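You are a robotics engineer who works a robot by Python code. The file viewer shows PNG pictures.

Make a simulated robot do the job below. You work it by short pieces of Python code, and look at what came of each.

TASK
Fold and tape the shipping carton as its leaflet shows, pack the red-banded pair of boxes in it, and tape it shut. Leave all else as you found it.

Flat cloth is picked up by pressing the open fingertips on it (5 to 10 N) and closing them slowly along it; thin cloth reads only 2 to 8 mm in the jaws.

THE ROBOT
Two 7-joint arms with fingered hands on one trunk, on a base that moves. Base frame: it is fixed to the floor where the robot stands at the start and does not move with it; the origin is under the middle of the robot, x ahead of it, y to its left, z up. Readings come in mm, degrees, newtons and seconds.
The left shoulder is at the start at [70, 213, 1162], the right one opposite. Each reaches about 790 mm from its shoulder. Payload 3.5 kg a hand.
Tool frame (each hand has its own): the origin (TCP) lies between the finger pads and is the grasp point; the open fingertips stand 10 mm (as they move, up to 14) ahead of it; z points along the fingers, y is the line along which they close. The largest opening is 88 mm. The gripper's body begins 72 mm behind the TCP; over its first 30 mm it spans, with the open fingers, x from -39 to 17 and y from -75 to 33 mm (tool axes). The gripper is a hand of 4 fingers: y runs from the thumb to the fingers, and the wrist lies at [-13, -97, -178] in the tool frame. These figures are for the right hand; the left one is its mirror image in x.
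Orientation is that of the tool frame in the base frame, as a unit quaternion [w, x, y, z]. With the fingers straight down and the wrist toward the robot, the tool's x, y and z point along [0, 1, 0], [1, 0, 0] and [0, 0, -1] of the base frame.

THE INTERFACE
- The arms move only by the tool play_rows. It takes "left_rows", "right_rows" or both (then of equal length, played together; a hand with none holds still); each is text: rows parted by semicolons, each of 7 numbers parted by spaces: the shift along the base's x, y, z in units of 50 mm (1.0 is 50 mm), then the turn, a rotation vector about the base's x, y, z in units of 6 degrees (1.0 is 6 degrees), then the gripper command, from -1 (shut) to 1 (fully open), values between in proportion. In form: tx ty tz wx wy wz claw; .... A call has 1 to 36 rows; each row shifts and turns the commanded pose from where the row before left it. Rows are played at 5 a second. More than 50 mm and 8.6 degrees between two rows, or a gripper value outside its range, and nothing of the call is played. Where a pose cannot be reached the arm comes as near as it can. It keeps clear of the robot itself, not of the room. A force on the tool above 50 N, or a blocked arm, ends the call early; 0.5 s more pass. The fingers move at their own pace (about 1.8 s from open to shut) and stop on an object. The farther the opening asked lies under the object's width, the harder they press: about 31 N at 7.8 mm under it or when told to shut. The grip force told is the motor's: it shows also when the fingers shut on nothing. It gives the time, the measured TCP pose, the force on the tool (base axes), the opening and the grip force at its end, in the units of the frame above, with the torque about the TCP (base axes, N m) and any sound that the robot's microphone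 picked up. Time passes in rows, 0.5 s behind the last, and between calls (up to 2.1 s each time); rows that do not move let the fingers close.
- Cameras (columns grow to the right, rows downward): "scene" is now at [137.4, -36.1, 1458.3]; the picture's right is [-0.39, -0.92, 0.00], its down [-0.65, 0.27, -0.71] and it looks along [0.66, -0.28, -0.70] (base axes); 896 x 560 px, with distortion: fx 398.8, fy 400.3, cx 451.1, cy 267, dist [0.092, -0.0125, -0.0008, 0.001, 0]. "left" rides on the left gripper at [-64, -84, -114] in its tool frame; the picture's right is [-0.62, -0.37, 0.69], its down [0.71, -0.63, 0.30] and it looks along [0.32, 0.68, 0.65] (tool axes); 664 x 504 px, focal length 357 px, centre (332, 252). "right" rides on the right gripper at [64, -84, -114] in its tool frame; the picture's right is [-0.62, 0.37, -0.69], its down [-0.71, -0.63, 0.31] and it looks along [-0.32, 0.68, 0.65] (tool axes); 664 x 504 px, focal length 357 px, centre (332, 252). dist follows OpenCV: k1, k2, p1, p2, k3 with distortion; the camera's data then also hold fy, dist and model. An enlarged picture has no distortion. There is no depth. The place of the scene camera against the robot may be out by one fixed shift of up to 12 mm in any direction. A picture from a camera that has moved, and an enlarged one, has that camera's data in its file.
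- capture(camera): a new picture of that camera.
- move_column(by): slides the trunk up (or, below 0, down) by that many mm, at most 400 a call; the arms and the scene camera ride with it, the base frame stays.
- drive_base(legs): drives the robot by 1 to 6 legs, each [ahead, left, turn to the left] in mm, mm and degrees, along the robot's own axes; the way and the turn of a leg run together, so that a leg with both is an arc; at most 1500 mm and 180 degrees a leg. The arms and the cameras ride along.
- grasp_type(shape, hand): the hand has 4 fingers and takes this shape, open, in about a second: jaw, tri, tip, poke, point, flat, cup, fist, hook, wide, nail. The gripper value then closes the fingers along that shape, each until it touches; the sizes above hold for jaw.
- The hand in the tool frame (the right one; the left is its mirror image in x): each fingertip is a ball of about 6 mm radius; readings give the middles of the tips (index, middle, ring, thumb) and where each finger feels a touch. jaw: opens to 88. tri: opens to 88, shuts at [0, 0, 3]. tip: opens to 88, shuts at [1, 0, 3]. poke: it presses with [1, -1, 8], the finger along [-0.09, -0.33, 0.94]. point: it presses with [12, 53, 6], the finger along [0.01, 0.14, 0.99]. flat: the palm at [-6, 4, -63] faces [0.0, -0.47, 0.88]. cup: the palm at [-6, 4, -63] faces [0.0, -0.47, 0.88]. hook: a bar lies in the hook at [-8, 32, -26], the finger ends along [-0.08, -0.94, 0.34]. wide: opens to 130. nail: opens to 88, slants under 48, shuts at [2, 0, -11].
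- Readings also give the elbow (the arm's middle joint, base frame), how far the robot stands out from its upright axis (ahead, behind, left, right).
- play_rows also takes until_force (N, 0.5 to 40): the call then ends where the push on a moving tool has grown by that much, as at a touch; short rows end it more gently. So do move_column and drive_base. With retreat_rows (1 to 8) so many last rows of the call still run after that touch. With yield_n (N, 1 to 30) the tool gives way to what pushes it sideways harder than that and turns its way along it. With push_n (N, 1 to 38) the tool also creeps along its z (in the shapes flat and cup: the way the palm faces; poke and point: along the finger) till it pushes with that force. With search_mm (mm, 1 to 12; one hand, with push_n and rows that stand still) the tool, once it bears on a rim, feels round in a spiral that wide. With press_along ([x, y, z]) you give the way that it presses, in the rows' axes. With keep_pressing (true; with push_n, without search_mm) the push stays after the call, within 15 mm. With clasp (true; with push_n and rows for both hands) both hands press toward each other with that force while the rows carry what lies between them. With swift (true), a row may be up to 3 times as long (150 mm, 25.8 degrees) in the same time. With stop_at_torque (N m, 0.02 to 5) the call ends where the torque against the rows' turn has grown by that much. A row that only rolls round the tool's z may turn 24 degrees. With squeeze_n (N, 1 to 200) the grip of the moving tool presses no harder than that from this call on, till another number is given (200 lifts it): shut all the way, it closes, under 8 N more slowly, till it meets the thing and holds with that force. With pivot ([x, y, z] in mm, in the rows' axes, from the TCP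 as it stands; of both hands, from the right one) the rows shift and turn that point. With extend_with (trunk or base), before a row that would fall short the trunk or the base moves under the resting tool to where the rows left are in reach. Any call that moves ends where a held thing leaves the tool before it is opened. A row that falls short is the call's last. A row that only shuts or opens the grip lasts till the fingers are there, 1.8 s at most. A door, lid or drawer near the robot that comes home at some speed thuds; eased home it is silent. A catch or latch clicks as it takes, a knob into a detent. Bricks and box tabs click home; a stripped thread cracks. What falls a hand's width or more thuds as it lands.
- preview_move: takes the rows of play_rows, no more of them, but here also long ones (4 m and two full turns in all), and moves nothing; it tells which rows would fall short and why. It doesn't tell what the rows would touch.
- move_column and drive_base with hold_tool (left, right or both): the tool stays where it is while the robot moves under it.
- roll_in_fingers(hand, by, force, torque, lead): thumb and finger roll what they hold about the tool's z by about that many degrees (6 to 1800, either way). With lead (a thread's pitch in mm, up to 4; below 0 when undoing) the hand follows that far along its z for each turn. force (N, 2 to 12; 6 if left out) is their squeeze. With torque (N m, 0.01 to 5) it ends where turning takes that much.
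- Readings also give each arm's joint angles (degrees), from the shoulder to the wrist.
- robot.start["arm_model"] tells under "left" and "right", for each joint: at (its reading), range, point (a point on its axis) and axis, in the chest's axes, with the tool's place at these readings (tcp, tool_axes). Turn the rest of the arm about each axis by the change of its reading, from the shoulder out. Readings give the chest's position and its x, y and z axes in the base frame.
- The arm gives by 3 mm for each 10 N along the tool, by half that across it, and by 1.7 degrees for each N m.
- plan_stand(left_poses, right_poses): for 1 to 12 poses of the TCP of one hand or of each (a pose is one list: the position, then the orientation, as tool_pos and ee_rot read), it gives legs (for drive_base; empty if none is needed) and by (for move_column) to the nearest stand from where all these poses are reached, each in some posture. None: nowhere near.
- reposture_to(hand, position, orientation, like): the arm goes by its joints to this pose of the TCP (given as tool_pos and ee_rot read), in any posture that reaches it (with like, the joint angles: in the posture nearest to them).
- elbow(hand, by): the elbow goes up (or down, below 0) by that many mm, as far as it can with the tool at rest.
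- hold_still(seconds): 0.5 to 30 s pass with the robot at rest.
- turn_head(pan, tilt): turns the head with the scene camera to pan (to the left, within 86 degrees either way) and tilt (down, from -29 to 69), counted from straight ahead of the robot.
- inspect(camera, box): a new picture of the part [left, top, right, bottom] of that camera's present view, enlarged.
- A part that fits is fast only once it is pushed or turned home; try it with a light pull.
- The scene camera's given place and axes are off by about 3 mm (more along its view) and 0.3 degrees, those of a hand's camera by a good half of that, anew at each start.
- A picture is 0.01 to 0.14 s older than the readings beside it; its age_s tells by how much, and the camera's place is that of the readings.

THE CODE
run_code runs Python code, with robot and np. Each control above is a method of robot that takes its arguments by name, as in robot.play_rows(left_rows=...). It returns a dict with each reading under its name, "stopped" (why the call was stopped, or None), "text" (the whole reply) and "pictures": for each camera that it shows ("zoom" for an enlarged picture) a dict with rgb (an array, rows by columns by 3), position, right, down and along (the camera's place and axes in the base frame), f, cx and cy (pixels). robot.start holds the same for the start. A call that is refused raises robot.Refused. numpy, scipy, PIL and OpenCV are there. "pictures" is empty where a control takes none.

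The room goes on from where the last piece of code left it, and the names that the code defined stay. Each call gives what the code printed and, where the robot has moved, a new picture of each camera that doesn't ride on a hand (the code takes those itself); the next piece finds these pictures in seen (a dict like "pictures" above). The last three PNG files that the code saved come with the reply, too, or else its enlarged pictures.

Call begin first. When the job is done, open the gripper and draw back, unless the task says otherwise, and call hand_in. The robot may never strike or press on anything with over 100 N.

Request:
begin()

```text
The code runs in /workdir/runs/start0.
time_s: 0.0
left_tool_pos: [486.6, 29.9, 1093.6]
left_ee_rot: [-0.001, 0.707, 0.707, 0.0]
left_contact_force: [-1.1, 0.2, 0.4]
left_wrist_torque: [0.03, -0.02, 0.0]
left_width: 87.6
left_grasp_force: 0.2
left_shape: jaw
left_fingertips: [[-5.8, 49.3, 3.0], [7.9, 50.3, 3.2], [22.6, 48.9, 0.1], [0.0, -50.2, 0.5]]
left_joint angles: [156.9, 1.2, 43.9, 110.8, 38.9, -14.1, 13.6]
left_elbow: [207.0, 198.2, 1426.5]
right_tool_pos: [427.2, -365.8, 1046.2]
right_ee_rot: [-0.001, 0.706, 0.708, 0.0]
right_contact_force: [-0.7, 0.4, -0.1]
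right_wrist_torque: [-0.02, 0.02, 0.01]
right_width: 87.7
right_grasp_force: 0.1
right_shape: jaw
right_fingertips: [[5.2, 48.4, 1.9], [-9.2, 49.2, 3.1], [-23.6, 50.0, -0.2], [0.4, -50.2, 0.8]]
right_joint angles: [145.7, -9.7, -61.4, 125.7, -59.1, -1.0, -21.7]
right_elbow: [248.6, -184.9, 1398.4]
trunk travel left (down, up): [-725.0, 115.0]
robot x, y, heading: [1.8, -2.8, 0.0]
stands out: [550.0, 265.0, 278.0, 424.0]
chest position: [2.5, -0.9, 1160.6]
chest axes: [[1.0, 0.0, -0.0027], [0.0, 1.0, 0.0008], [0.0027, -0.0008, 1.0]]
head pan, tilt: [-22.7, 44.3]
at 0 s; pictures: scene
```

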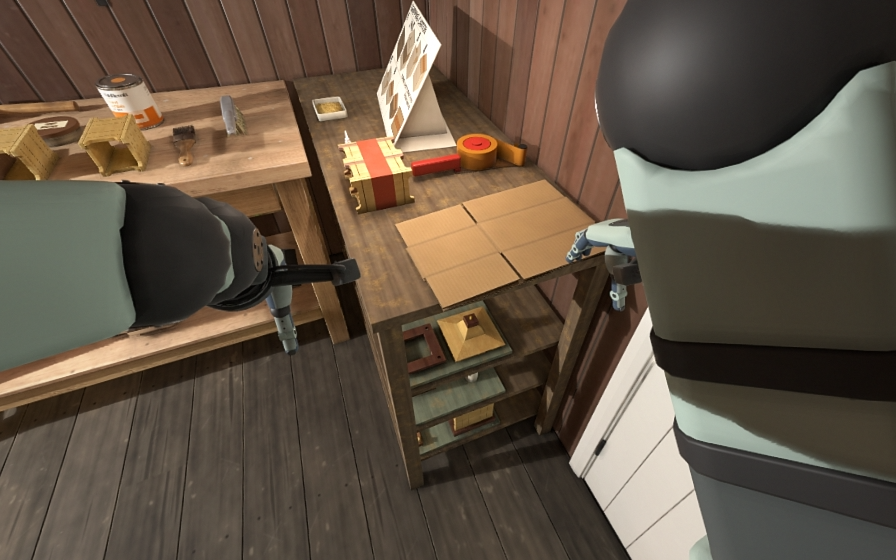

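```python
print(robot.start.keys())
print(robot.start['arm_model'])
print(robot.start['text'])
from PIL import Image
def save(p,name):
    Image.fromarray(np.asarray(p['rgb']).astype('uint8')).save(name)
r=robot.inspect(camera='scene',box=[340,0,500,160]); save(r['pictures']['zoom'],'a.png')
r=robot.inspect(camera='scene',box=[320,110,560,230]); save(r['pictures']['zoom'],'b.png')
r=robot.inspect(camera='scene',box=[380,160,640,320]); save(r['pictures']['zoom'],'c.png')
print({k:v for k,v in r['pictures']['zoom'].items() if k!='rgb'})
print({k:v for k,v in robot.start['pictures']['scene'].items() if k!='rgb'})
```

```text
dict_keys(['stopped', 'text', 'time_s', 'left_tool_pos', 'left_ee_rot', 'left_contact_force', 'left_wrist_torque', 'left_width', 'left_grasp_force', 'left_shape', 'left_fingertips', 'left_joint angles', 'left_elbow', 'right_tool_pos', 'right_ee_rot', 'right_contact_force', 'right_wrist_torque', 'right_width', 'right_grasp_force', 'right_shape', 'right_fingertips', 'right_joint angles', 'right_elbow', 'trunk travel left (down, up)', 'robot x, y, heading', 'stands out', 'chest position', 'chest axes', 'head pan, tilt', 'pictures', 'arm_model'])
{'left': {'at': [156.85, 1.2, 43.94, 110.82, 38.95, -14.15, 13.56], 'range': [[-66.0, 170.0], [-23.0, 147.0], [-147.0, 147.0], [2.0, 144.0], [-84.0, 84.0], [-115.0, 115.0], [-172.0, 172.0]], 'point': [[66.9, 146.3, 0.2], [66.9, 213.8, 0.2], [101.5, 215.7, 81.6], [201.5, 200.2, 264.0], [326.6, 48.2, 158.3], [382.7, 44.0, 112.9], [416.0, 43.9, 69.1]], 'axis': [[0.0, -1.0, 0.0008], [-0.9205, 0.0003, 0.3907], [-0.3906, -0.0217, -0.9203], [0.6329, 0.7197, -0.2855], [0.6027, -0.2263, 0.7652], [-0.1866, -0.9723, -0.1406], [-0.605, 0.001, 0.7962]], 'slides': [False, False, False, False, False, False, False], 'tcp': [480.3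, 31.1, -64.6], 'tool_axes': [[0.0, 1.0, -0.0013], [1.0, 0.0, 0.004], [0.004, -0.0013, -1.0]]}, 'right': {'at': [145.69, -9.71, -61.44, 125.75, -59.14, -1.03, -21.67], 'range': [[-66.0, 170.0], [-23.0, 147.0], [-147.0, 147.0], [2.0, 144.0], [-84.0, 84.0], [-115.0, 115.0], [-172.0, 172.0]], 'point': [[66.9, -144.5, 0.5], [66.9, -212.0, 0.5], [115.9, -197.0, 72.7], [244.1, -187.0, 237.0], [279.6, -375.3, 122.0], [324.3, -375.8, 65.2], [357.6, -375.9, 21.4]], 'axis': [[0.0, -1.0, 0.0008], [0.8275, -0.0005, -0.5614], [0.5534, 0.1693, 0.8155], [0.6816, 0.4708, -0.5602], [-0.7288, 0.3684, -0.5771], [-0.2935, -0.9297, -0.2227], [0.6053, -0.0004, -0.796]], 'slides': [False, False, False, False, False, False, False], 'tcp': [422.0, -363.4, -112.2], 'tool_axes': [[-0.0004, 1.0, -0.0009], [1.0, 0.0004, 0.0044], [0.0044, -0.0009, -1.0]]}}
time_s: 0.0
left_tool_pos: [486.6, 29.9, 1093.6]
left_ee_rot: [-0.001, 0.707, 0.707, 0.0]
left_contact_force: [-1.1, 0.2, 0.4]
left_wrist_torque: [0.03, -0.02, 0.0]
left_width: 87.6
left_grasp_force: 0.2
left_shape: jaw
left_fingertips: [[-5.8, 49.3, 3.0], [7.9, 50.3, 3.2], [22.6, 48.9, 0.1], [0.0, -50.2, 0.5]]
left_joint angles: [156.9, 1.2, 43.9, 110.8, 38.9, -14.1, 13.6]
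left_elbow: [207.0, 198.2, 1426.5]
right_tool_pos: [427.2, -365.8, 1046.2]
right_ee_rot: [-0.001, 0.706, 0.708, 0.0]
right_contact_force: [-0.7, 0.4, -0.1]
right_wrist_torque: [-0.02, 0.02, 0.01]
right_width: 87.7
right_grasp_force: 0.1
right_shape: jaw
right_fingertips: [[5.2, 48.4, 1.9], [-9.2, 49.2, 3.1], [-23.6, 50.0, -0.2], [0.4, -50.2, 0.8]]
right_joint angles: [145.7, -9.7, -61.4, 125.7, -59.1, -1.0, -21.7]
right_elbow: [248.6, -184.9, 1398.4]
trunk travel left (down, up): [-725.0, 115.0]
robot x, y, heading: [1.8, -2.8, 0.0]
stands out: [550.0, 265.0, 278.0, 424.0]
chest position: [2.5, -0.9, 1160.6]
chest axes: [[1.0, 0.0, -0.0027], [0.0, 1.0, 0.0008], [0.0027, -0.0008, 1.0]]
head pan, tilt: [-22.7, 44.3]
{'position': array([ 137.4,  -36.1, 1458.3]), 'right': array([-3.865e-01, -9.223e-01,  3.000e-04]), 'down': array([-0.6456,  0.2704, -0.7142]), 'along': array([ 0.6586, -0.2763, -0.6999]), 'f': 1396.2, 'cx': 248.1, 'cy': 374.2, 'age_s': 0.108}
{'position': array([ 137.4,  -36.1, 1458.3]), 'right': array([-3.865e-01, -9.223e-01,  3.000e-04]), 'down': array([-0.6456,  0.2704, -0.7142]), 'along': array([ 0.6586, -0.2763, -0.6999]), 'f': 398.8, 'cx': 451.1, 'cy': 267.0, 'fy': 400.3, 'dist': array([ 0.092 , -0.0125, -0.0008,  0.001 ,  0.    ]), 'model': 'radial', 'age_s': 0.108}
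at 0 s; pictures: a.png, b.png, c.png
```

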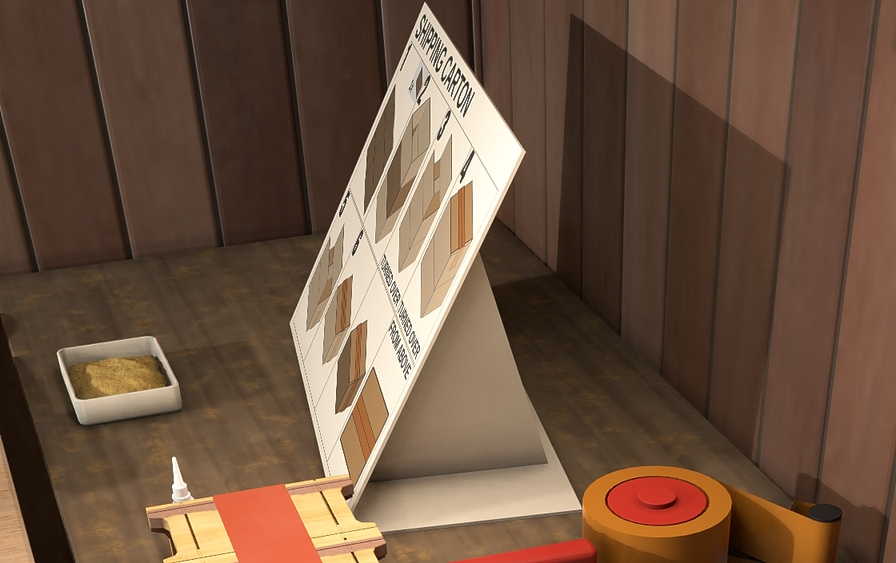

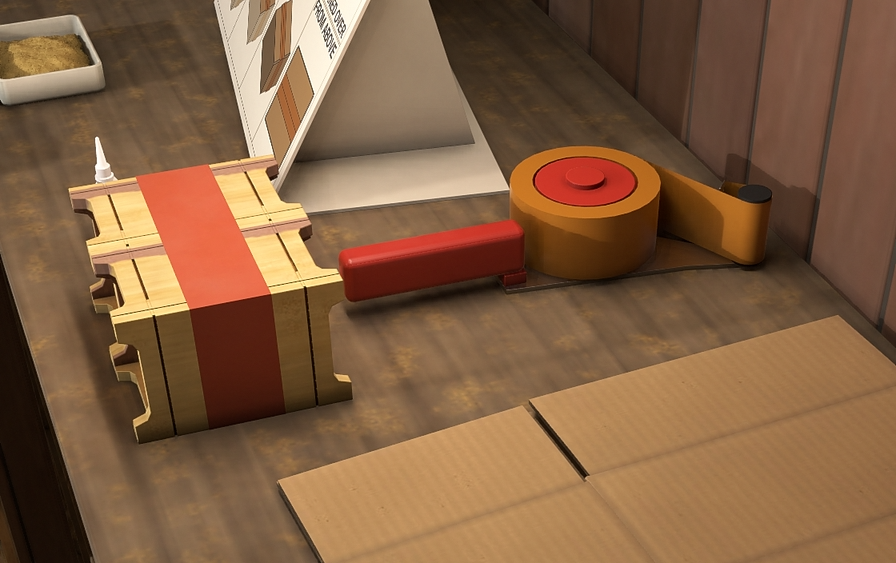

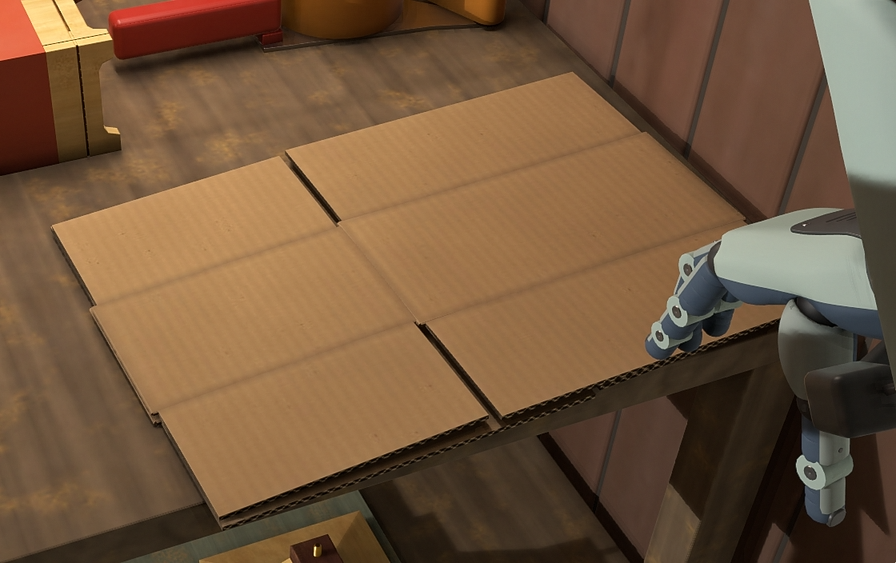

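```python
import cv2, json
from scipy.spatial.transform import Rotation as Rot
np.set_printoptions(precision=1,suppress=True,linewidth=160)
def ray(p,u,v):
    f=p['f']; fy=p.get('fy',f)
    if 'dist' in p and p['dist'] is not None:
        K=np.array([[f,0,p['cx']],[0,fy,p['cy']],[0,0,1.]])
        x,y=cv2.undistortPoints(np.array([[[u,v]]],float),K,np.array(p['dist'],float))[0,0]
    else:
        x=(u-p['cx'])/f; y=(v-p['cy'])/fy
    d=x*np.array(p['right'])+y*np.array(p['down'])+np.array(p['along'])
    return np.array(p['position'],float), d/np.linalg.norm(d)
def atz(p,u,v,z):
    o,d=ray(p,u,v); return o+d*(z-o[2])/d[2]
def atplane(p,u,v,pt,n):
    o,d=ray(p,u,v); n=np.array(n,float); return o+d*((np.array(pt)-o)@n)/(d@n)
def proj(p,X):
    X=np.atleast_2d(np.array(X,float))-np.array(p['position'])
    c=np.stack([X@np.array(p['right']),X@np.array(p['down']),X@np.array(p['along'])],1)
    x=c[:,0]/c[:,2]; y=c[:,1]/c[:,2]
    if 'dist' in p and p['dist'] is not None:
        k1,k2,p1,p2,k3=p['dist']; r2=x*x+y*y; k=1+k1*r2+k2*r2**2+k3*r2**3
        x,y=x*k+2*p1*x*y+p2*(r2+2*x*x), y*k+p1*(r2+2*y*y)+2*p2*x*y
    return np.stack([p['f']*x+p['cx'],p.get('fy',p['f'])*y+p['cy']],1)
def tri(obs):
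    A=np.zeros((3,3));b=np.zeros(3);rs=[]
    for p,u,v in obs:
        o,d=ray(p,u,v); M=np.eye(3)-np.outer(d,d); A+=M; b+=M@o; rs.append((o,M))
    X=np.linalg.solve(A,b)
    return X,[round(float(np.linalg.norm(M@(X-o))),1) for o,M in rs]
def cap(c,name=None):
    r=robot.capture(camera=c); p=r['pictures'][c]
    if name: save(p,name)
    return p
def zoom(c,box,name=None):
    r=robot.inspect(camera=c,box=[int(b) for b in box]); p=r['pictures']['zoom']
    if name: save(p,name)
    return p
S0=robot.start['pictures']['scene']
z=zoom('scene',[350,0,470,150])
print(z['rgb'].shape)
save(z,'a.png')
L0=cap('left','b.png'); R0=cap('right','c.png')
print(robot.capture(camera='left')['text'])
```

```text
(563, 896, 3)
taken
at 0 s; pictures: a.png, b.png, c.png
```

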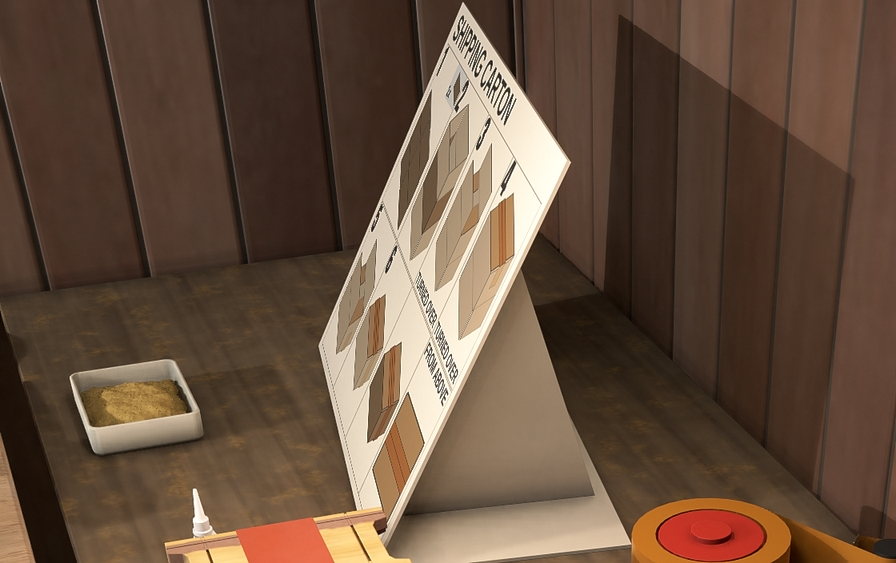

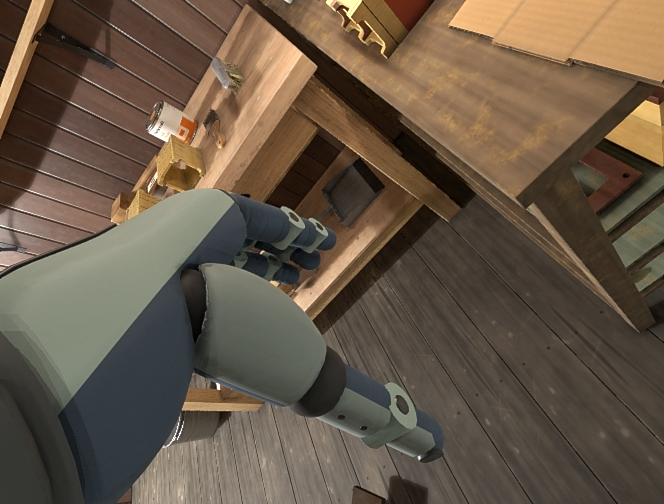

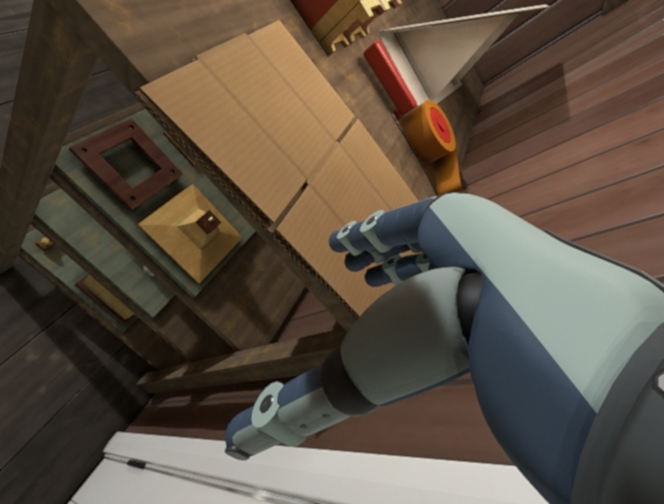

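```python
print('table corner',tri([(S0,373,323),(L0,519,203)]))
print('carton near-left',tri([(S0,443,308),(R0,140,90)]))
print('carton far-left',tri([(S0,395,224),(R0,279,20),(L0,449,26)]))
print('slot near',tri([(S0,502,254),(R0,306,183)]))
print('leaflet top near',tri([(S0,441,44),(R0,547,6)]))
src=np.float32([[463,3],[570,160],[375,560],[319,348]])
# bottom near corner approx
src=np.float32([[463,3],[568,160],[372,562],[319,348]])
W,H=1200,1000
M=cv2.getPerspectiveTransform(src,np.float32([[0,0],[W,0],[W,H],[0,H]]))
Image.fromarray(cv2.warpPerspective(np.asarray(z['rgb']).astype('uint8'),M,(W,H),flags=cv2.INTER_CUBIC)).save('a.png')
```

```text
table corner (array([590.1, -72.2, 894.5]), [5.4, 5.4])
carton near-left (array([ 569.7, -201.7,  901.3]), [0.2, 0.2])
carton far-left (array([ 841.5, -189.6,  895. ]), [5.2, 2.4, 3.3])
slot near (array([ 632. , -351.9,  924.6]), [2.0, 2.0])
leaflet top near (array([1137.5, -424.5, 1148. ]), [5.4, 5.4])
at 0 s; pictures: a.png
```

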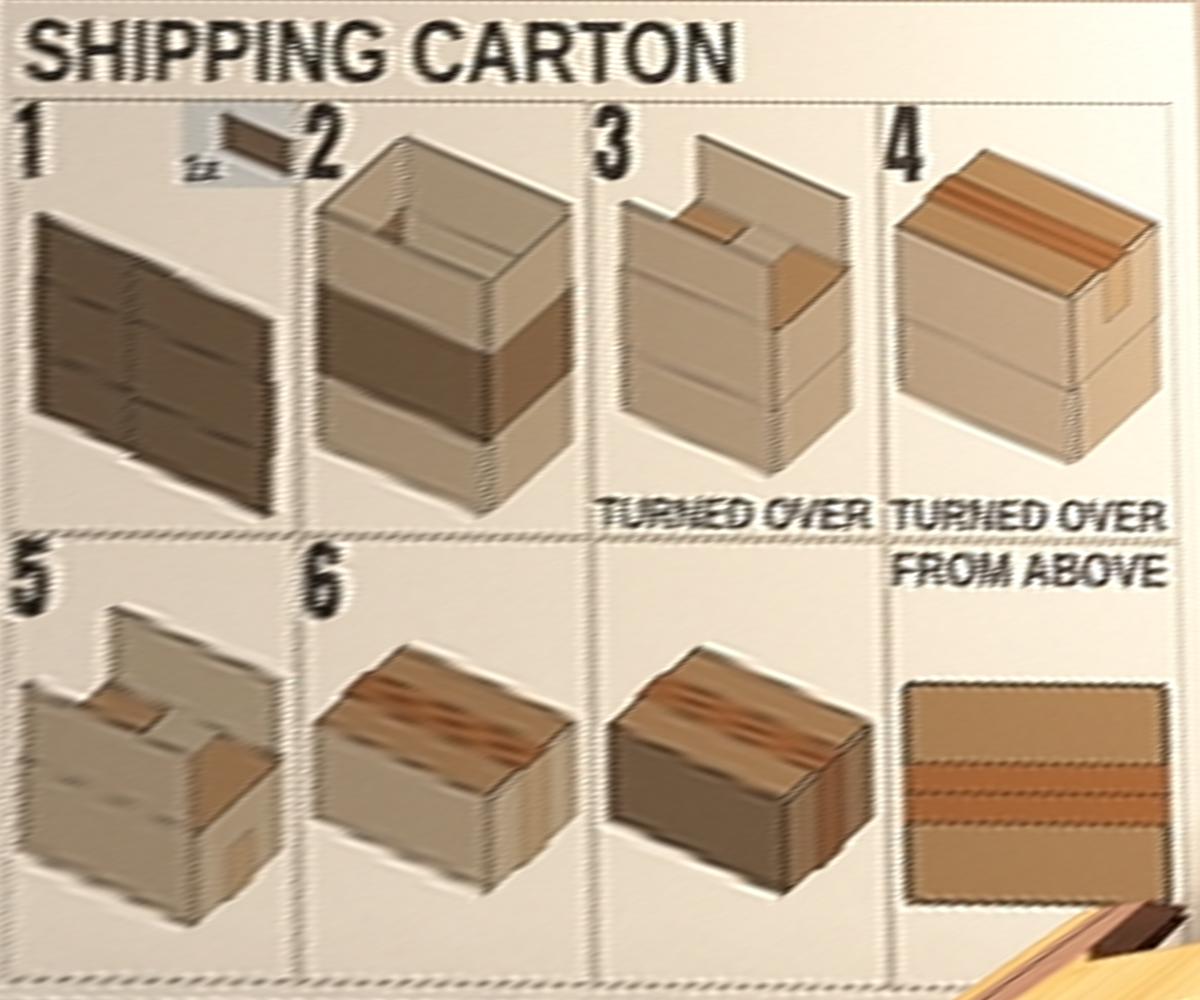

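```python
ims=[]
pics={}
for pan,tilt in [(40,50),(80,55),(-70,50),(-25,25)]:
    r=robot.turn_head(pan=pan,tilt=tilt)
    p=cap('scene'); pics[(pan,tilt)]=p; ims.append(np.asarray(p['rgb']).astype('uint8'))
Image.fromarray(np.vstack([np.hstack(ims[:2]),np.hstack(ims[2:])])).save('a.png')
r=robot.turn_head(pan=-25,tilt=45)
print(r['text'])
```

```text
time_s: 8.7
left_tool_pos: [486.6, 30.1, 1093.5]
left_ee_rot: [-0.002, 0.707, 0.707, 0.0]
left_contact_force: [0.0, 0.2, -1.1]
left_wrist_torque: [0.0, -0.04, -0.01]
left_width: 87.6
left_grasp_force: 0.0
left_shape: jaw
left_fingertips: [[-5.8, 49.3, 3.0], [7.9, 50.3, 3.2], [22.6, 48.9, 0.1], [0.0, -50.2, 0.5]]
left_joint angles: [156.8, 1.2, 43.9, 110.8, 38.9, -14.2, 13.5]
left_elbow: [207.0, 198.2, 1426.5]
right_tool_pos: [427.0, -365.8, 1046.4]
right_ee_rot: [-0.001, 0.706, 0.708, 0.0]
right_contact_force: [1.4, -0.3, 0.3]
right_wrist_torque: [0.01, -0.02, -0.04]
right_width: 87.7
right_grasp_force: 0.0
right_shape: jaw
right_fingertips: [[5.2, 48.4, 1.9], [-9.2, 49.2, 3.1], [-23.6, 50.0, -0.2], [0.4, -50.2, 0.8]]
right_joint angles: [145.7, -9.7, -61.5, 125.7, -59.1, -1.2, -21.6]
right_elbow: [248.6, -184.9, 1398.4]
trunk travel left (down, up): [-725.0, 115.0]
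robot x, y, heading: [1.8, -2.8, 0.0]
stands out: [550.0, 265.0, 278.0, 424.0]
chest position: [2.5, -0.9, 1160.6]
chest axes: [[1.0, 0.0, -0.0027], [0.0, 1.0, 0.0008], [0.0027, -0.0008, 1.0]]
head pan, tilt: [-25.0, 45.0]
at 9 s; pictures: scene, a.png
```

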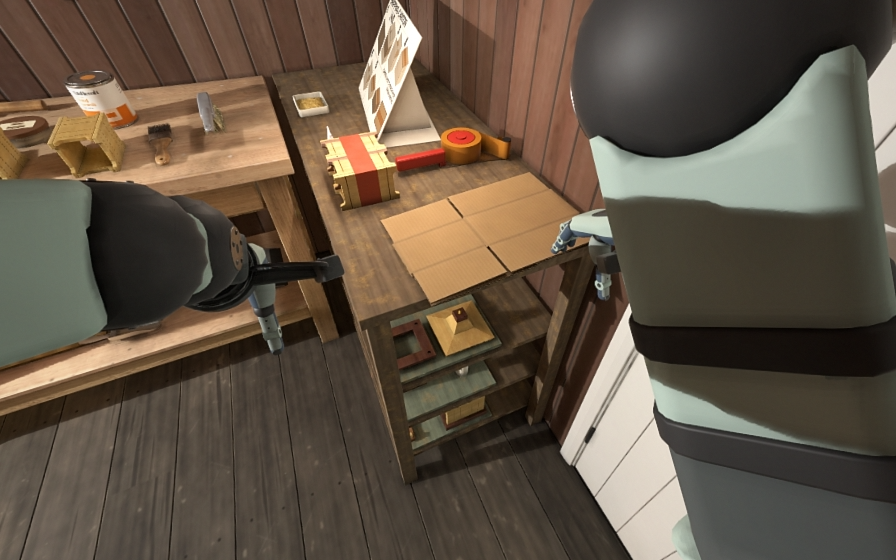

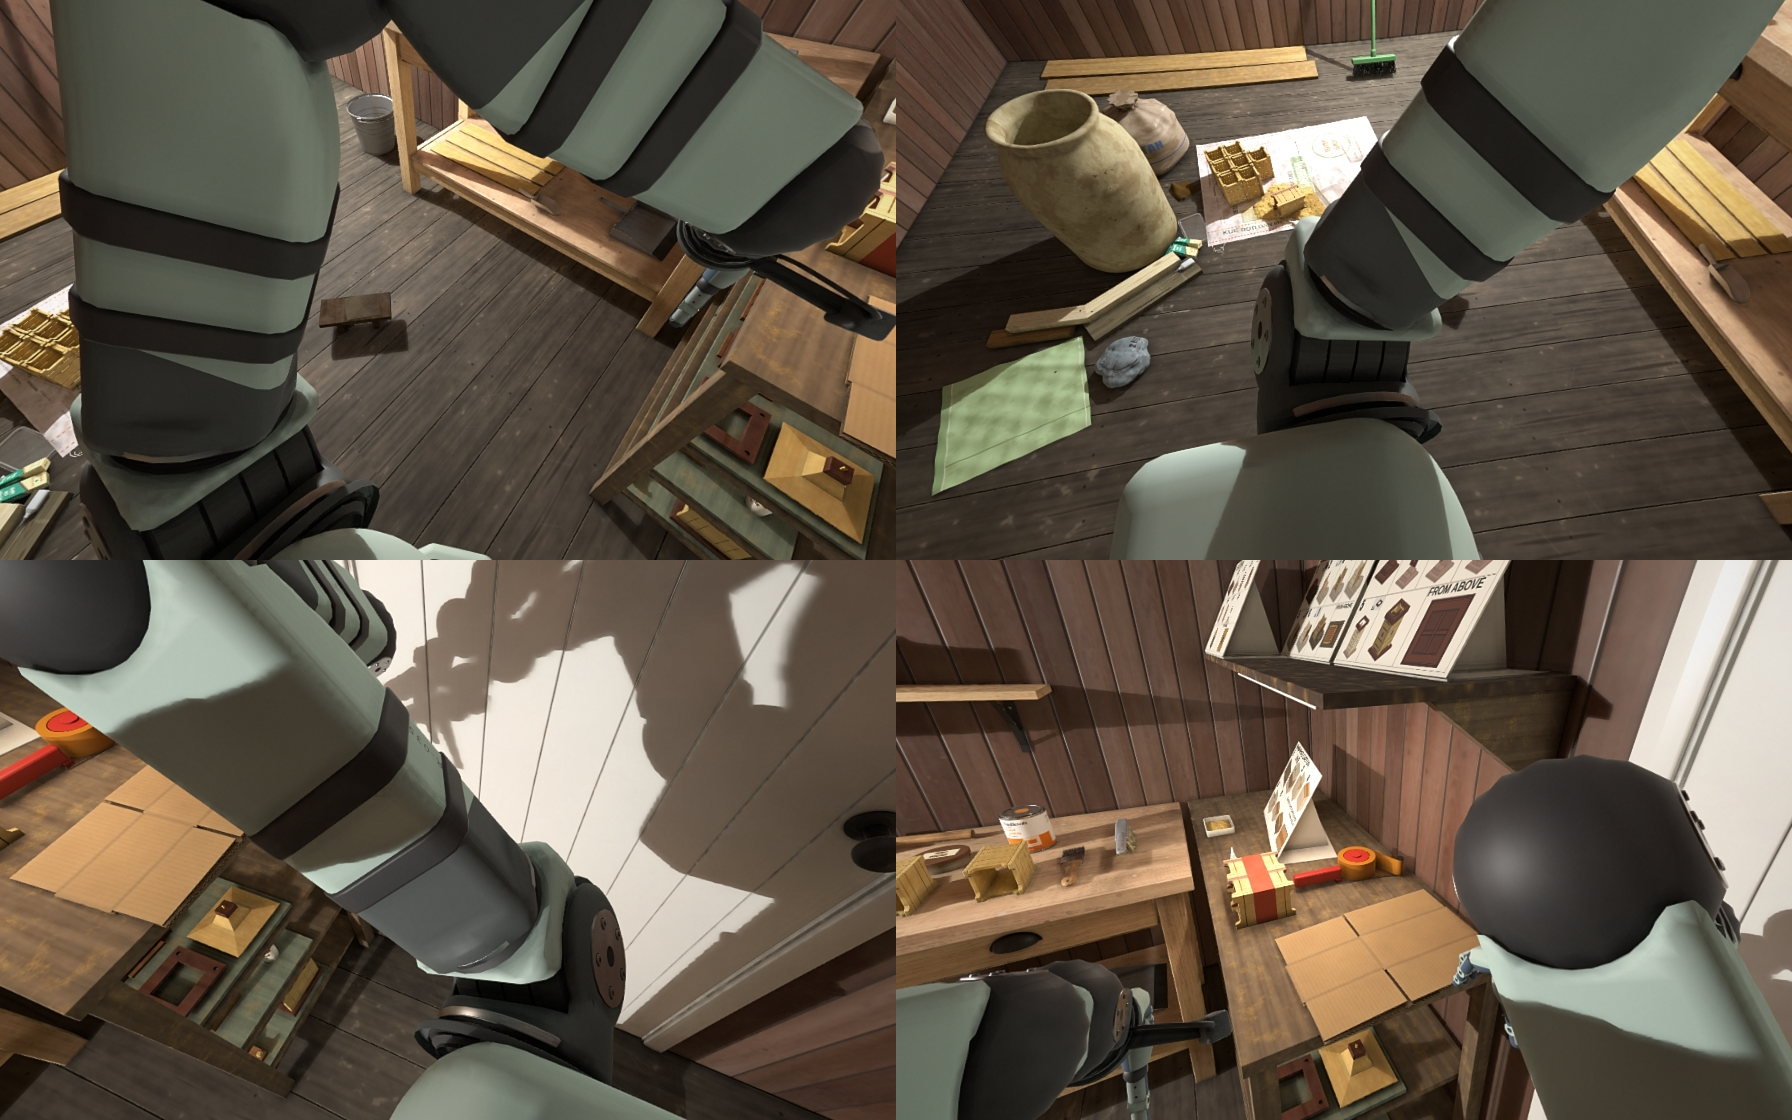

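```python
from scipy.optimize import least_squares
AM=robot.start['arm_model']
def fk_chest(h,q,full=False):
    m=AM[h]; R=np.eye(3); t=np.zeros(3); pts=[]
    for i in range(7):
        a=np.array(m['axis'][i]); a=a/np.linalg.norm(a); p=np.array(m['point'][i])
        pts.append(R@p+t)
        Ri=Rot.from_rotvec(a*np.radians(q[i]-m['at'][i])).as_matrix()
        t=t+R@(p-Ri@p); R=R@Ri
    P=R@np.array(m['tcp'])+t; T=R@np.array(m['tool_axes']).T
    return (P,T,pts) if full else (P,T)
for h in ['left','right']:
    P,T,pts=fk_chest(h,[0]*7,True); print(h,P,T,np.array(pts),sep='\n')
p=pics[(-25,25)]
Z=897
for n,(u,v) in dict(cornerNL=(373,323),farL=(292,80),farR=(437,66),nearR=(607,257),c_nl=(443,308),c_fl=(395,224),c_fr=(545,180),slotf=(463,204),slotf2=(476,223),slotn2=(502,253),slotn=(523,279),
    wb_c=(311,167),pair_bl=(358,214),pair_br=(414,203),roller=(520,167),wallpt=(560,185)).items():
    print(n,atz(S0,u,v,Z))
p=pics[(40,50)]
print('stool',atz(p,355,308,100),atz(p,355,330,0))
print('wb leg',atz(p,645,335,0),atz(p,410,192,0),'bench leg',atz(p,600,500,0))
p=pics[(80,55)]
for u,v in [(1090,425),(1150,370),(1200,270),(1208,245),(1320,228),(1085,338)]: print(atz(p,u-896,v,0))
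print('door bottom',atz(S0,572,465,0),atz(S0,630,555,0))
```

```text
left
[  39.4  200.4 -789.3]
[[-0.   0.8 -0.6]
 [ 1.  -0.  -0. ]
 [-0.  -0.6 -0.8]]
[[  66.9  146.3    0.2]
 [  66.9  213.8    0.1]
 [  67.1  213.7  -88.4]
 [  38.8  213.6 -295. ]
 [  68.3  213.4 -516.5]
 [  68.6  213.3 -588.8]
 [  68.7  213.2 -643.8]]
right
[  39.4 -200.1 -788.9]
[[-0.   0.8 -0.6]
 [ 1.  -0.  -0. ]
 [-0.  -0.6 -0.8]]
[[  66.9 -144.5    0.5]
 [  66.9 -212.     0.6]
 [  67.1 -212.1  -87.9]
 [  38.8 -212.2 -294.6]
 [  68.3 -212.4 -516.2]
 [  68.5 -212.5 -588.4]
 [  68.6 -212.6 -643.5]]
cornerNL [589.6 -77.4 897. ]
farL [1777.7  -98.   897. ]
farR [1727.  -641.9  897. ]
nearR [ 569.7 -561.2  897. ]
c_nl [ 573.3 -203.   897. ]
c_fl [ 841.4 -194.4  897. ]
c_fr [ 864.4 -600.7  897. ]
slotf [ 852.1 -366.7  897. ]
slotf2 [ 774.4 -364.3  897. ]
slotn2 [ 662.9 -371.4  897. ]
slotn [ 580.9 -373.8  897. ]
wb_c [1155.2  -61.4  897. ]
pair_bl [ 909.1 -126.7  897. ]
pair_br [ 901. -260.  897.]
roller [ 944.6 -573.8  897. ]
wallpt [ 829.9 -622.5  897. ]
stool [569.7 942.3 100. ] [530.1 924.5   0. ]
wb leg [1277.2    0.2    0. ] [1319.8 1363.2    0. ] bench leg [ 622.7 -122.8    0. ]
[-721.1  588.     0. ]
[-552.3  745.1    0. ]
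[-392.2 1167.     0. ]
[-361.2 1300.9    0. ]
[ 153.1 1313.1    0. ]
[-801.4  922.     0. ]
door bottom [ 464.2 -619.9   -0. ] [ 202.9 -629.9    0. ]
at 9 s; pictures: none, as the robot has not moved
```

```python
ST={}
def upd(r):
    global ST
    if 'left_tool_pos' in r: ST=r
    return r
def q2R(q): return Rot.from_quat([q[1],q[2],q[3],q[0]]).as_matrix()
def R2q(R):
    x,y,z,w=Rot.from_matrix(R).as_quat(); return [float(w),float(x),float(y),float(z)]
def pose(h): return np.array(ST[h+'_tool_pos'],float), q2R(ST[h+'_ee_rot'])
def chest(): return np.array(ST['chest position'],float), np.array(ST['chest axes'],float).T
def ik(h,P,R,q0=None,ch=None,n=1,wq=0.02):
    c,C=ch if ch is not None else chest()
    Pc=C.T@(np.array(P)-c); Rc=C.T@R
    rg=np.array(AM[h]['range']); lo=rg[:,0]+2; hi=rg[:,1]-2
    out=[]
    for k in range(n):
        qs=np.clip(np.array(q0,float),lo+.1,hi-.1) if (q0 is not None and k==0) else np.random.uniform(lo,hi)
        def res(q):
            p,T=fk_chest(h,q); return np.r_[p-Pc,Rot.from_matrix(T@Rc.T).as_rotvec()*200,(q-qs)*wq*0.1]
        s=least_squares(res,qs,bounds=(lo,hi),max_nfev=60)
        p,T,pts=fk_chest(h,s.x,True)
        out.append((float(np.linalg.norm(s.fun[:6])),s.x,[C@a+c for a in pts]))
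    return out
upd(robot.turn_head(pan=-20,tilt=10)); A1=cap('scene','a.png')
upd(robot.move_column(by=110)); A2=cap('scene','b.png')
print(A1['position'],A2['position'])
```

```text
[ 152.5  -37.1 1518.4] [ 153.4  -37.4 1625.6]
at 12 s; pictures: scene, a.png, b.png
```

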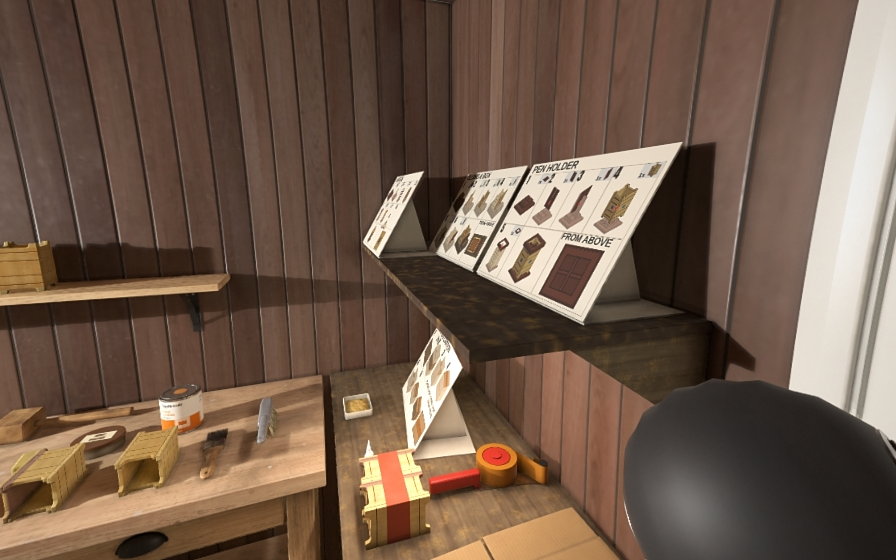

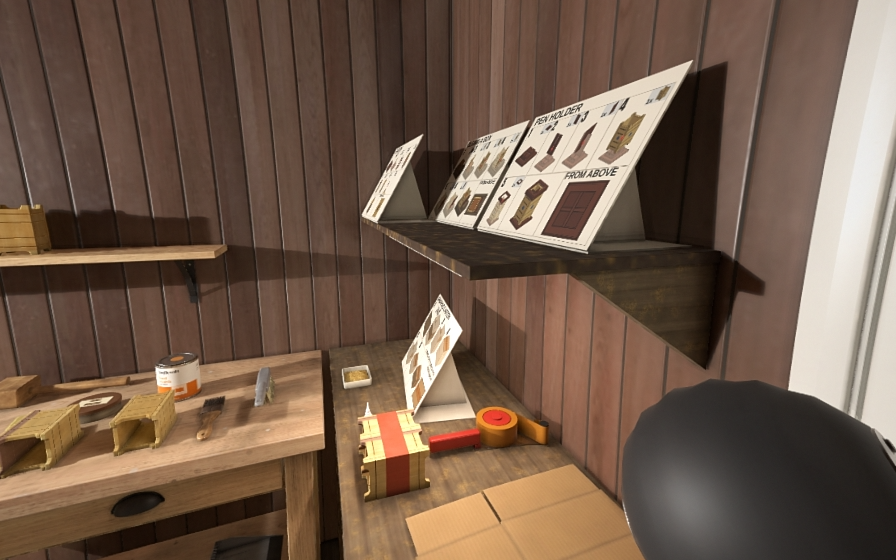

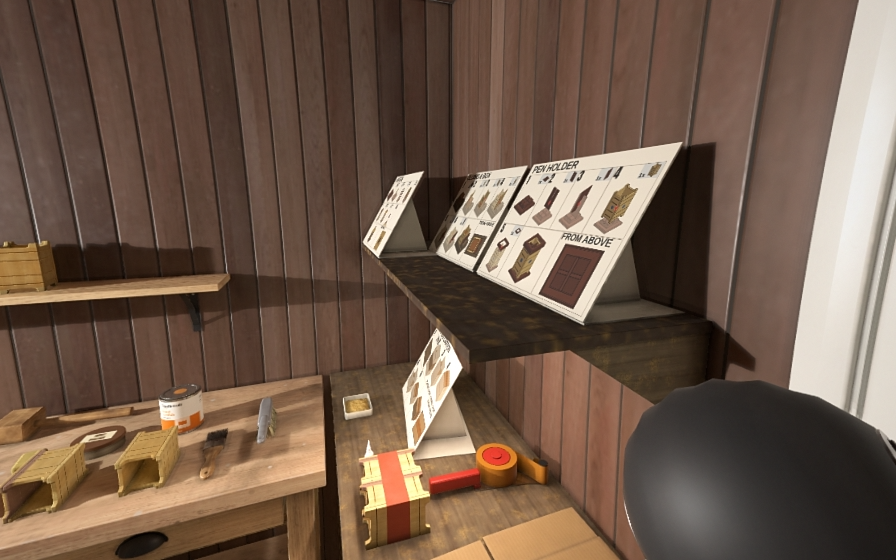

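```python
for n,a,b in [('shelf corner bottom',(470,280),(472,362)),('shelf top corner',(470,266),(472,347)),('shelf wall',(720,251),(712,320)),('bracket low',(707,367),None),('bracket front',(567,272),(565,350)),('wb corner',(324,434),(326,470)),('leaf top',(462,331),(463,366)),('leaf top far',(441,295),(437,329)),('carton fl',(406,518),(432,559)),('carton fr',(574,465),(572,508)),('slot',(483,493),(482,539)),('shelf far',(361,219),(362,248))]:
    if b: print(n,tri([(A1,*a),(A2,*b)]))
    else: print(n,atplane(A1,*a,[0,-625,0],[0,1,0]))
def frame(zdir,ydir):
    z=np.array(zdir,float); z/=np.linalg.norm(z); y=np.array(ydir,float); y-=z*(y@z); y/=np.linalg.norm(y); return np.stack([np.cross(y,z),y,z],1)
c,C=chest(); print(c)
for h,s in [('left',1),('right',-1)]:
  for nm,R in [('down',frame([0,0,-1],[1,0,0])),('fw',frame([1,0,-.75],[0.6,0,.8])),('side',frame([.8,-s*.6,0],[.6,s*.8,0]))]:
    sol=ik(h,[430,s*200,1080],R,n=12)
    print(h,nm)
    for e,q,pts in sol:
        if e<2: print('  ',np.round(q),np.round(pts[3]))
```

```text
shelf corner bottom (array([ 600.4, -227.5, 1414.6]), [1.6, 1.6])
shelf top corner (array([ 610.9, -231.7, 1430.2]), [1.7, 1.7])
shelf wall (array([ 592.1, -626.5, 1431.9]), [0.1, 0.1])
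bracket low [ 590.6 -625.  1248.8]
bracket front (array([ 587.7, -359.4, 1418.2]), [1.0, 1.0])
wb corner (array([1237.8,  -60.3,  866.2]), [0.9, 0.9])
leaf top (array([1186.9, -450.4, 1129.3]), [1.7, 1.7])
leaf top far (array([1254.6, -400.7, 1225.6]), [6.3, 6.3])
carton fl (array([ 667.4, -174.9, 1069.1]), [23.6, 23.6])
carton fr (array([ 853.8, -593.7,  903.5]), [0.7, 0.7])
slot (array([ 866. , -370. ,  882.8]), [0.8, 0.8])
shelf far (array([1658. , -233.9, 1430.2]), [0.3, 0.3])
[   4.    -1.4 1268.9]
left down
   [154. -21. -17. 138. -26.  19.   2.] [ 220.  114. 1506.]
   [139.  43.  43. 138.  56.  21.  -5.] [ 237.  399. 1428.]
   [111.  53.  81. 137.  82.  23.  -7.] [ 259.  432. 1335.]
   [155. -13. -10. 139. -16.  19.   1.] [ 217.  149. 1519.]
   [154. -21. -17. 138. -26.  19.   2.] [ 220.  114. 1506.]
left fw
left side
   [  4.  56. 112. 139. -74.  21. -80.] [  95.  442. 1084.]
   [-19.  44. 145. 139. -51.  19. -82.] [  19.  405. 1049.]
   [ 15.  58.  98. 139. -82.  21. -80.] [ 122.  447. 1095.]
   [ 15.  58.  99. 139. -82.  21. -80.] [ 121.  447. 1094.]
   [160. 137. -33. 139. -49.  19. -82.] [  15.  401. 1047.]
   [ 15.  58.  98. 139. -82.  21. -80.] [ 122.  447. 1095.]
   [154. 145. -24. 139. -39.  19. -83.] [ -13.  372. 1034.]
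   [167. 131. -45. 139. -59.  20. -81.] [  44.  422. 1061.]
right down
   [114.  53.  77. 137.  80.  23.  -6.] [ 258. -431. 1344.]
   [134.  46.  50. 138.  61.  21.  -5.] [ 242. -410. 1411.]
   [154. -21. -16. 138. -25.  19.   3.] [ 219. -115. 1506.]
   [ -38.  140. -141.  138.   52.   21.   -4.] [ 235. -390. 1442.]
   [111.  53.  81. 137.  82.  23.  -7.] [ 260. -432. 1336.]
   [156.  11.   9. 139.  14.  19.  -1.] [ 216. -267. 1522.]
   [111.  53.  81. 137.  82.  23.  -7.] [ 260. -432. 1336.]
right fw
right side
   [155. 145. -24. 140. -39.  19. -83.] [ -12. -373. 1033.]
   [ 15.  58.  98. 139. -82.  21. -80.] [ 123. -447. 1094.]
   [ 15.  58.  98. 139. -82.  21. -80.] [ 123. -447. 1094.]
   [ 15.  58.  98. 139. -82.  21. -80.] [ 123. -447. 1094.]
   [ 15.  58.  99. 139. -82.  21. -80.] [ 122. -447. 1094.]
at 12 s; pictures: none, as the robot has not moved
```

```python
G={'left':1.0,'right':1.0}
def g_of(w,full=88): return float(np.clip(2*w/full-1,-1,1))
def mkrows(P0,R0,P1,R1,n,g0,g1=None):
    d=(np.array(P1,float)-P0)/n/50; w=np.degrees(Rot.from_matrix(R1@R0.T).as_rotvec())/n/6
    if g1 is None: g1=g0
    return [list(d)+list(w)+[g1] for i in range(n)]
def rtxt(rows): return '; '.join(' '.join('%.4f'%v for v in r) for r in rows)
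def brief(r,hs=('left','right')):
    s=''
    if r.get('stopped'): s+='STOPPED: %s\n'%r['stopped']
    for h in hs:
        if h+'_tool_pos' in r:
            R=q2R(r[h+'_ee_rot'])
            s+='%s P%s z%s y%s F%s T%s w%.1f gf%.1f el%s q%s\n'%(h[0].upper(),np.array(r[h+'_tool_pos']),np.array2string(R[:,2],precision=2),np.array2string(R[:,1],precision=2),np.array(r[h+'_contact_force']),r[h+'_wrist_torque'],r[h+'_width'],r[h+'_grasp_force'],np.round(r[h+'_elbow']).astype(int),np.round(r[h+'_joint angles']).astype(int))
    known=('time_s','left_tool_pos','left_ee_rot','left_contact','left_wrist','left_width','left_grasp','left_shape','left_fingertips','left_joint','left_elbow','right_tool_pos','right_ee_rot','right_contact','right_wrist','right_width','right_grasp','right_shape','right_fingertips','right_joint','right_elbow','trunk travel','robot x','stands out','chest','head pan')
    for l in r['text'].split('\n'):
        if not l.startswith(known) and l.strip(): s+='  | '+l+'\n'
    print(s,end='')
def path_rows(h,wps,step,astep,start=None):
    P,R=start if start is not None else pose(h); segs=[]
    for w in wps:
        P1=np.array(w[0],float) if w[0] is not None else P; R1=w[1] if len(w)>1 and w[1] is not None else R
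        n=max(1,int(np.ceil(max(np.linalg.norm(P1-P)/step,np.degrees(Rot.from_matrix(R1@R.T).magnitude())/astep))))
        segs.append((P,R,P1,R1,n,w[2] if len(w)>2 else None)); P,R=P1,R1
    return segs
def go(left=None,right=None,step=25,astep=6,quiet=False,prev=False,hold=0,**kw):
    """left/right: list of waypoints (P,R[,g]); equal counts if both"""
    sp={}
    for h,w in (('left',left),('right',right)):
        if w is None: continue
        if isinstance(w,tuple): w=[w]
        sp[h]=path_rows(h,w,step,astep)
    k=len(next(iter(sp.values()))); rows={h:[] for h in sp}; g=dict(G)
    for i in range(k):
        n=max(sp[h][i][4] for h in sp)
        for h in sp:
            P,R,P1,R1,_,gg=sp[h][i]
            if gg is not None: g[h]=gg
            rows[h]+=mkrows(P,R,P1,R1,n,g[h])
    for h in sp: rows[h]+=[[0]*6+[g[h]]]*hold
    N=len(next(iter(rows.values())))
    if prev:
        r=robot.preview_move(**{h+'_rows':rtxt(rows[h][:36]) for h in rows}); print(r['text']); return r
    nch=int(np.ceil(N/36)); sz=int(np.ceil(N/nch))
    for a in range(0,N,sz):
        r=upd(robot.play_rows(**{h+'_rows':rtxt(rows[h][a:a+sz]) for h in rows},**kw))
        for h in rows: G[h]=rows[h][a:a+sz][-1][6]
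        if r.get('stopped'): break
    if not quiet or r.get('stopped'): brief(r,tuple(sp))
    return r
DOWN=frame([0,0,-1],[1,0,0])
r=go(left=([440,190,1190],DOWN),right=([440,-190,1190],DOWN))
r=upd(robot.elbow(hand='left',by=-150)); r=upd(robot.elbow(hand='right',by=-150)); brief(r); print(r['stands out'])
```

```text
L P[ 443.9  173.3 1194.3] z[-0. -0. -1.] y[ 1. -0.  0.] F[-0.5 -0.2  0.3] T[-0.03, -0.01, 0.01] w87.6 gf0.0 el[ 170  352 1516] q[162  31  39 131  48  -4  -2]
R P[ 435.9 -226.7 1184.3] z[-0.  0. -1.] y[ 1.  0. -0.] F[ 0.3  0.9 -0.3] T[-0.01, 0.0, -0.02] w87.7 gf0.1 el[ 145 -125 1544] q[170 -20 -25 134 -31  -4  -2]
  | right hand out of reach, approached as far as the arm can: row 7 (row 7: the arm would meet the robot's body; short by 18.0 mm and 0.0 degrees)
  | left joints allow a turn about the tool's z of: [210.0, -110.0]
  | right joints allow a turn about the tool's z of: [0.0, -140.0]
L P[ 444.6  173.5 1195.4] z[-0. -0. -1.] y[ 1. -0.  0.] F[-0.2 -0.4 -0.4] T[-0.01, 0.01, -0.01] w87.6 gf0.0 el[ 239  401 1423] q[132  45  80 129  82   1  -6]
R P[ 436.1 -227.4 1185. ] z[-0.  0. -1.] y[ 1.  0. -0.] F[-0.7  0.1  0.2] T[0.0, 0.03, 0.01] w87.7 gf0.0 el[ 149 -126 1544] q[170 -20 -25 134 -31  -4  -2]
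  | right hand out of reach, approached as far as the arm can: row 1
[508.0, 265.0, 468.0, 281.0]
at 17 s; pictures: scene
```

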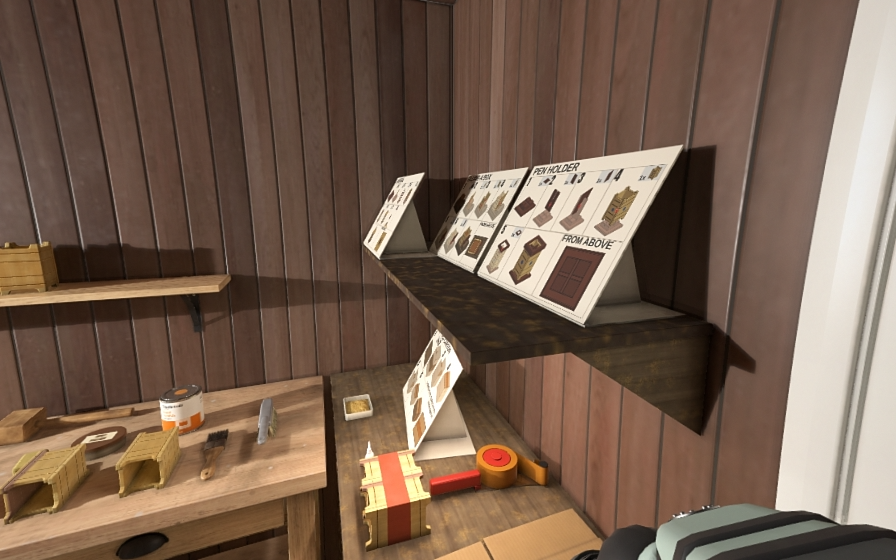

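```python
r=upd(robot.drive_base(legs=[[0,340,0]])); print(r['robot x, y, heading'],r['stopped'])
c,C=chest()
def Rz(a): return Rot.from_euler('z',a,degrees=True).as_matrix()
def Rx(a): return Rot.from_euler('x',a,degrees=True).as_matrix()
def Ry(a): return Rot.from_euler('y',a,degrees=True).as_matrix()
def repo(h,P,R,like=None):
    kw={} if like is None else {'like':[float(v) for v in like]}
    r=upd(robot.reposture_to(hand=h,position=[float(v) for v in P],orientation=R2q(R),**kw)); brief(r,(h,)); return r
for h,s in [('left',1),('right',-1)]:
    R=frame([.55,-s*.4,-.73],[.7,s*.3,.4])
    for e,q,pts in ik(h,c+[470,s*200,-80],R,n=8):
        if e<2: print(h,np.round(q),np.round(pts[3]-c))
```

```text
[3.0, 342.4, -0.1] None
at 19 s; pictures: scene
```

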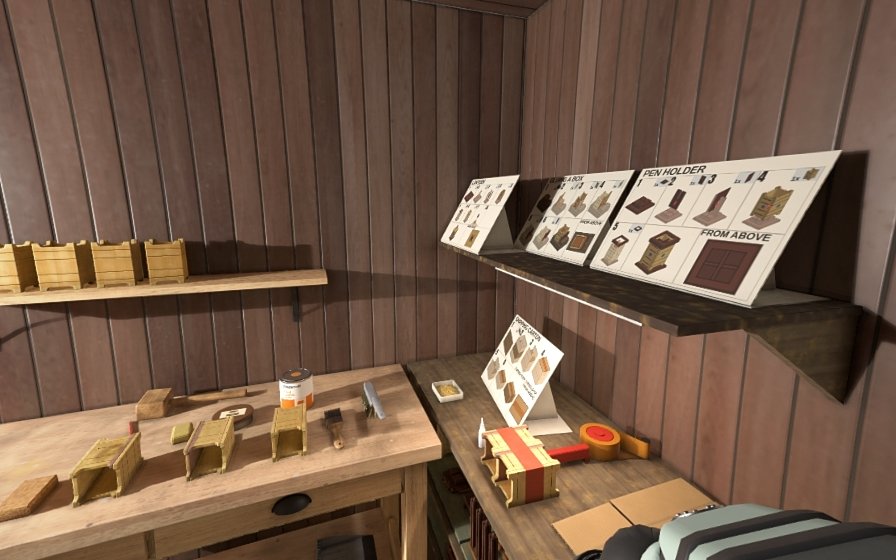

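```python
c,C=chest()
r=repo('right',c+[470,-190,-90],DOWN,like=[130,45,75,128,78,3,-6])
r=go(left=(c+[470,190,-90],DOWN))
upd(robot.turn_head(pan=-33,tilt=20))
p=cap('scene')
print(proj(p,[[1200,-400,1030]]))
u,v=proj(p,[[1220,-370,1030]])[0]
z=zoom('scene',[u-75,v-70,u+75,v+70],'a.png')
```

```text
R P[ 473.6  156.5 1180.5] z[ 0.  0. -1.] y[ 1. -0.  0.] F[-0.1  0.2 -0.1] T[-0.03, 0.0, -0.01] w88.0 gf0.1 el[ 243  -62 1425] q[134  45  71 124  75   4 -12]
L P[ 472.4  538.6 1180.9] z[-0. -0. -1.] y[ 1. -0. -0.] F[-0.9 -1.3  0.6] T[-0.02, -0.01, -0.01] w87.6 gf0.1 el[ 234  751 1420] q[136  48  69 124  75   4 -15]
  | left joints allow a turn about the tool's z of: [220.0, -110.0]
[[448.1 300.2]]
at 25 s; pictures: scene, a.png
```

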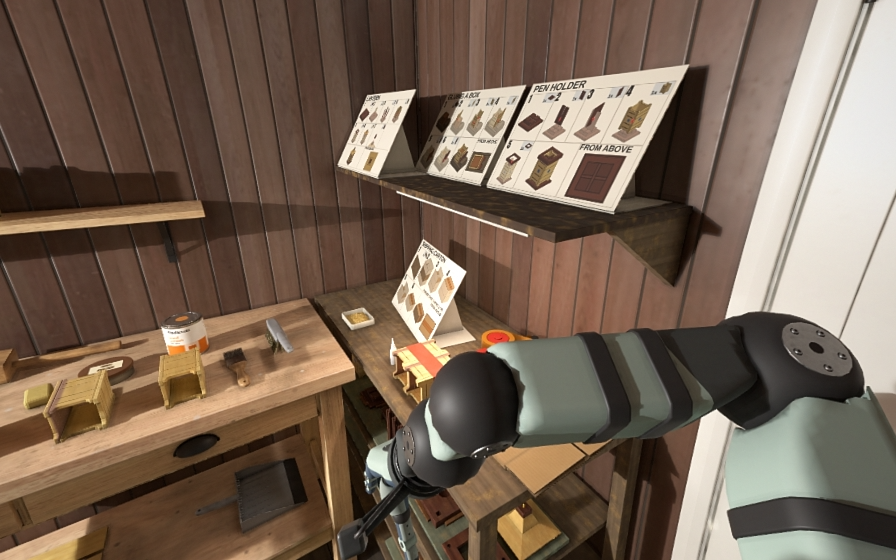

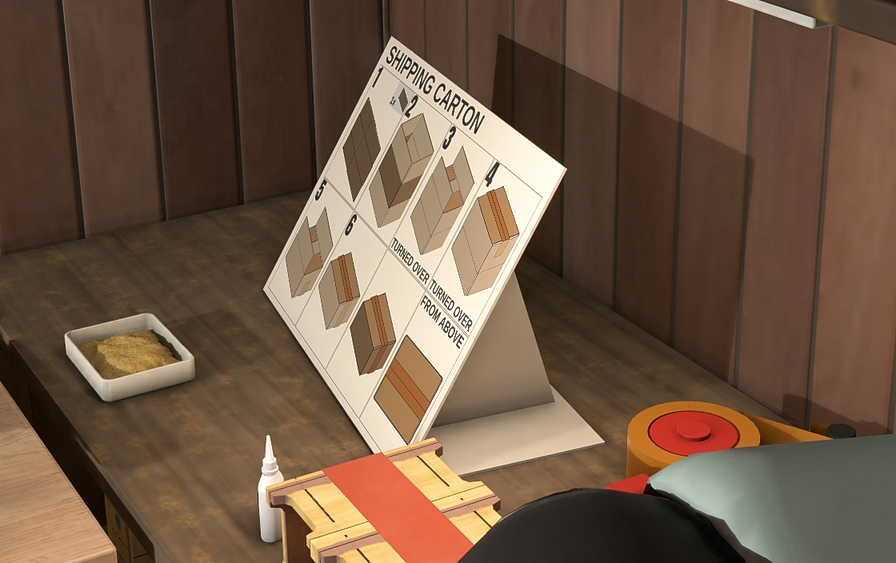

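```python
r=upd(robot.drive_base(legs=[[0,0,-90],[0,760,0]])); print(r['robot x, y, heading'],r['stopped'],r['stands out']); brief(r)
upd(robot.turn_head(pan=0,tilt=45))
```

```text
[778.8, 353.0, -89.0] None [538.0, 265.0, 486.0, 468.0]
L P[ 986.8 -113.6 1180.5] z[-0.  0. -1.] y[ 0.02 -1.   -0.  ] F[ 0.1 -0.1  0.4] T[0.02, 0.04, -0.03] w87.6 gf0.0 el[1194  131 1422] q[135  48  69 124  75   4 -14]
R P[ 605.7 -121.6 1180.9] z[ 0. -0. -1.] y[ 0.02 -1.    0.  ] F[-0.2  0.7 -0.3] T[0.03, 0.02, 0.01] w88.0 gf0.0 el[ 380  103 1423] q[134  45  71 124  75   4 -13]
at 34 s; pictures: scene
```

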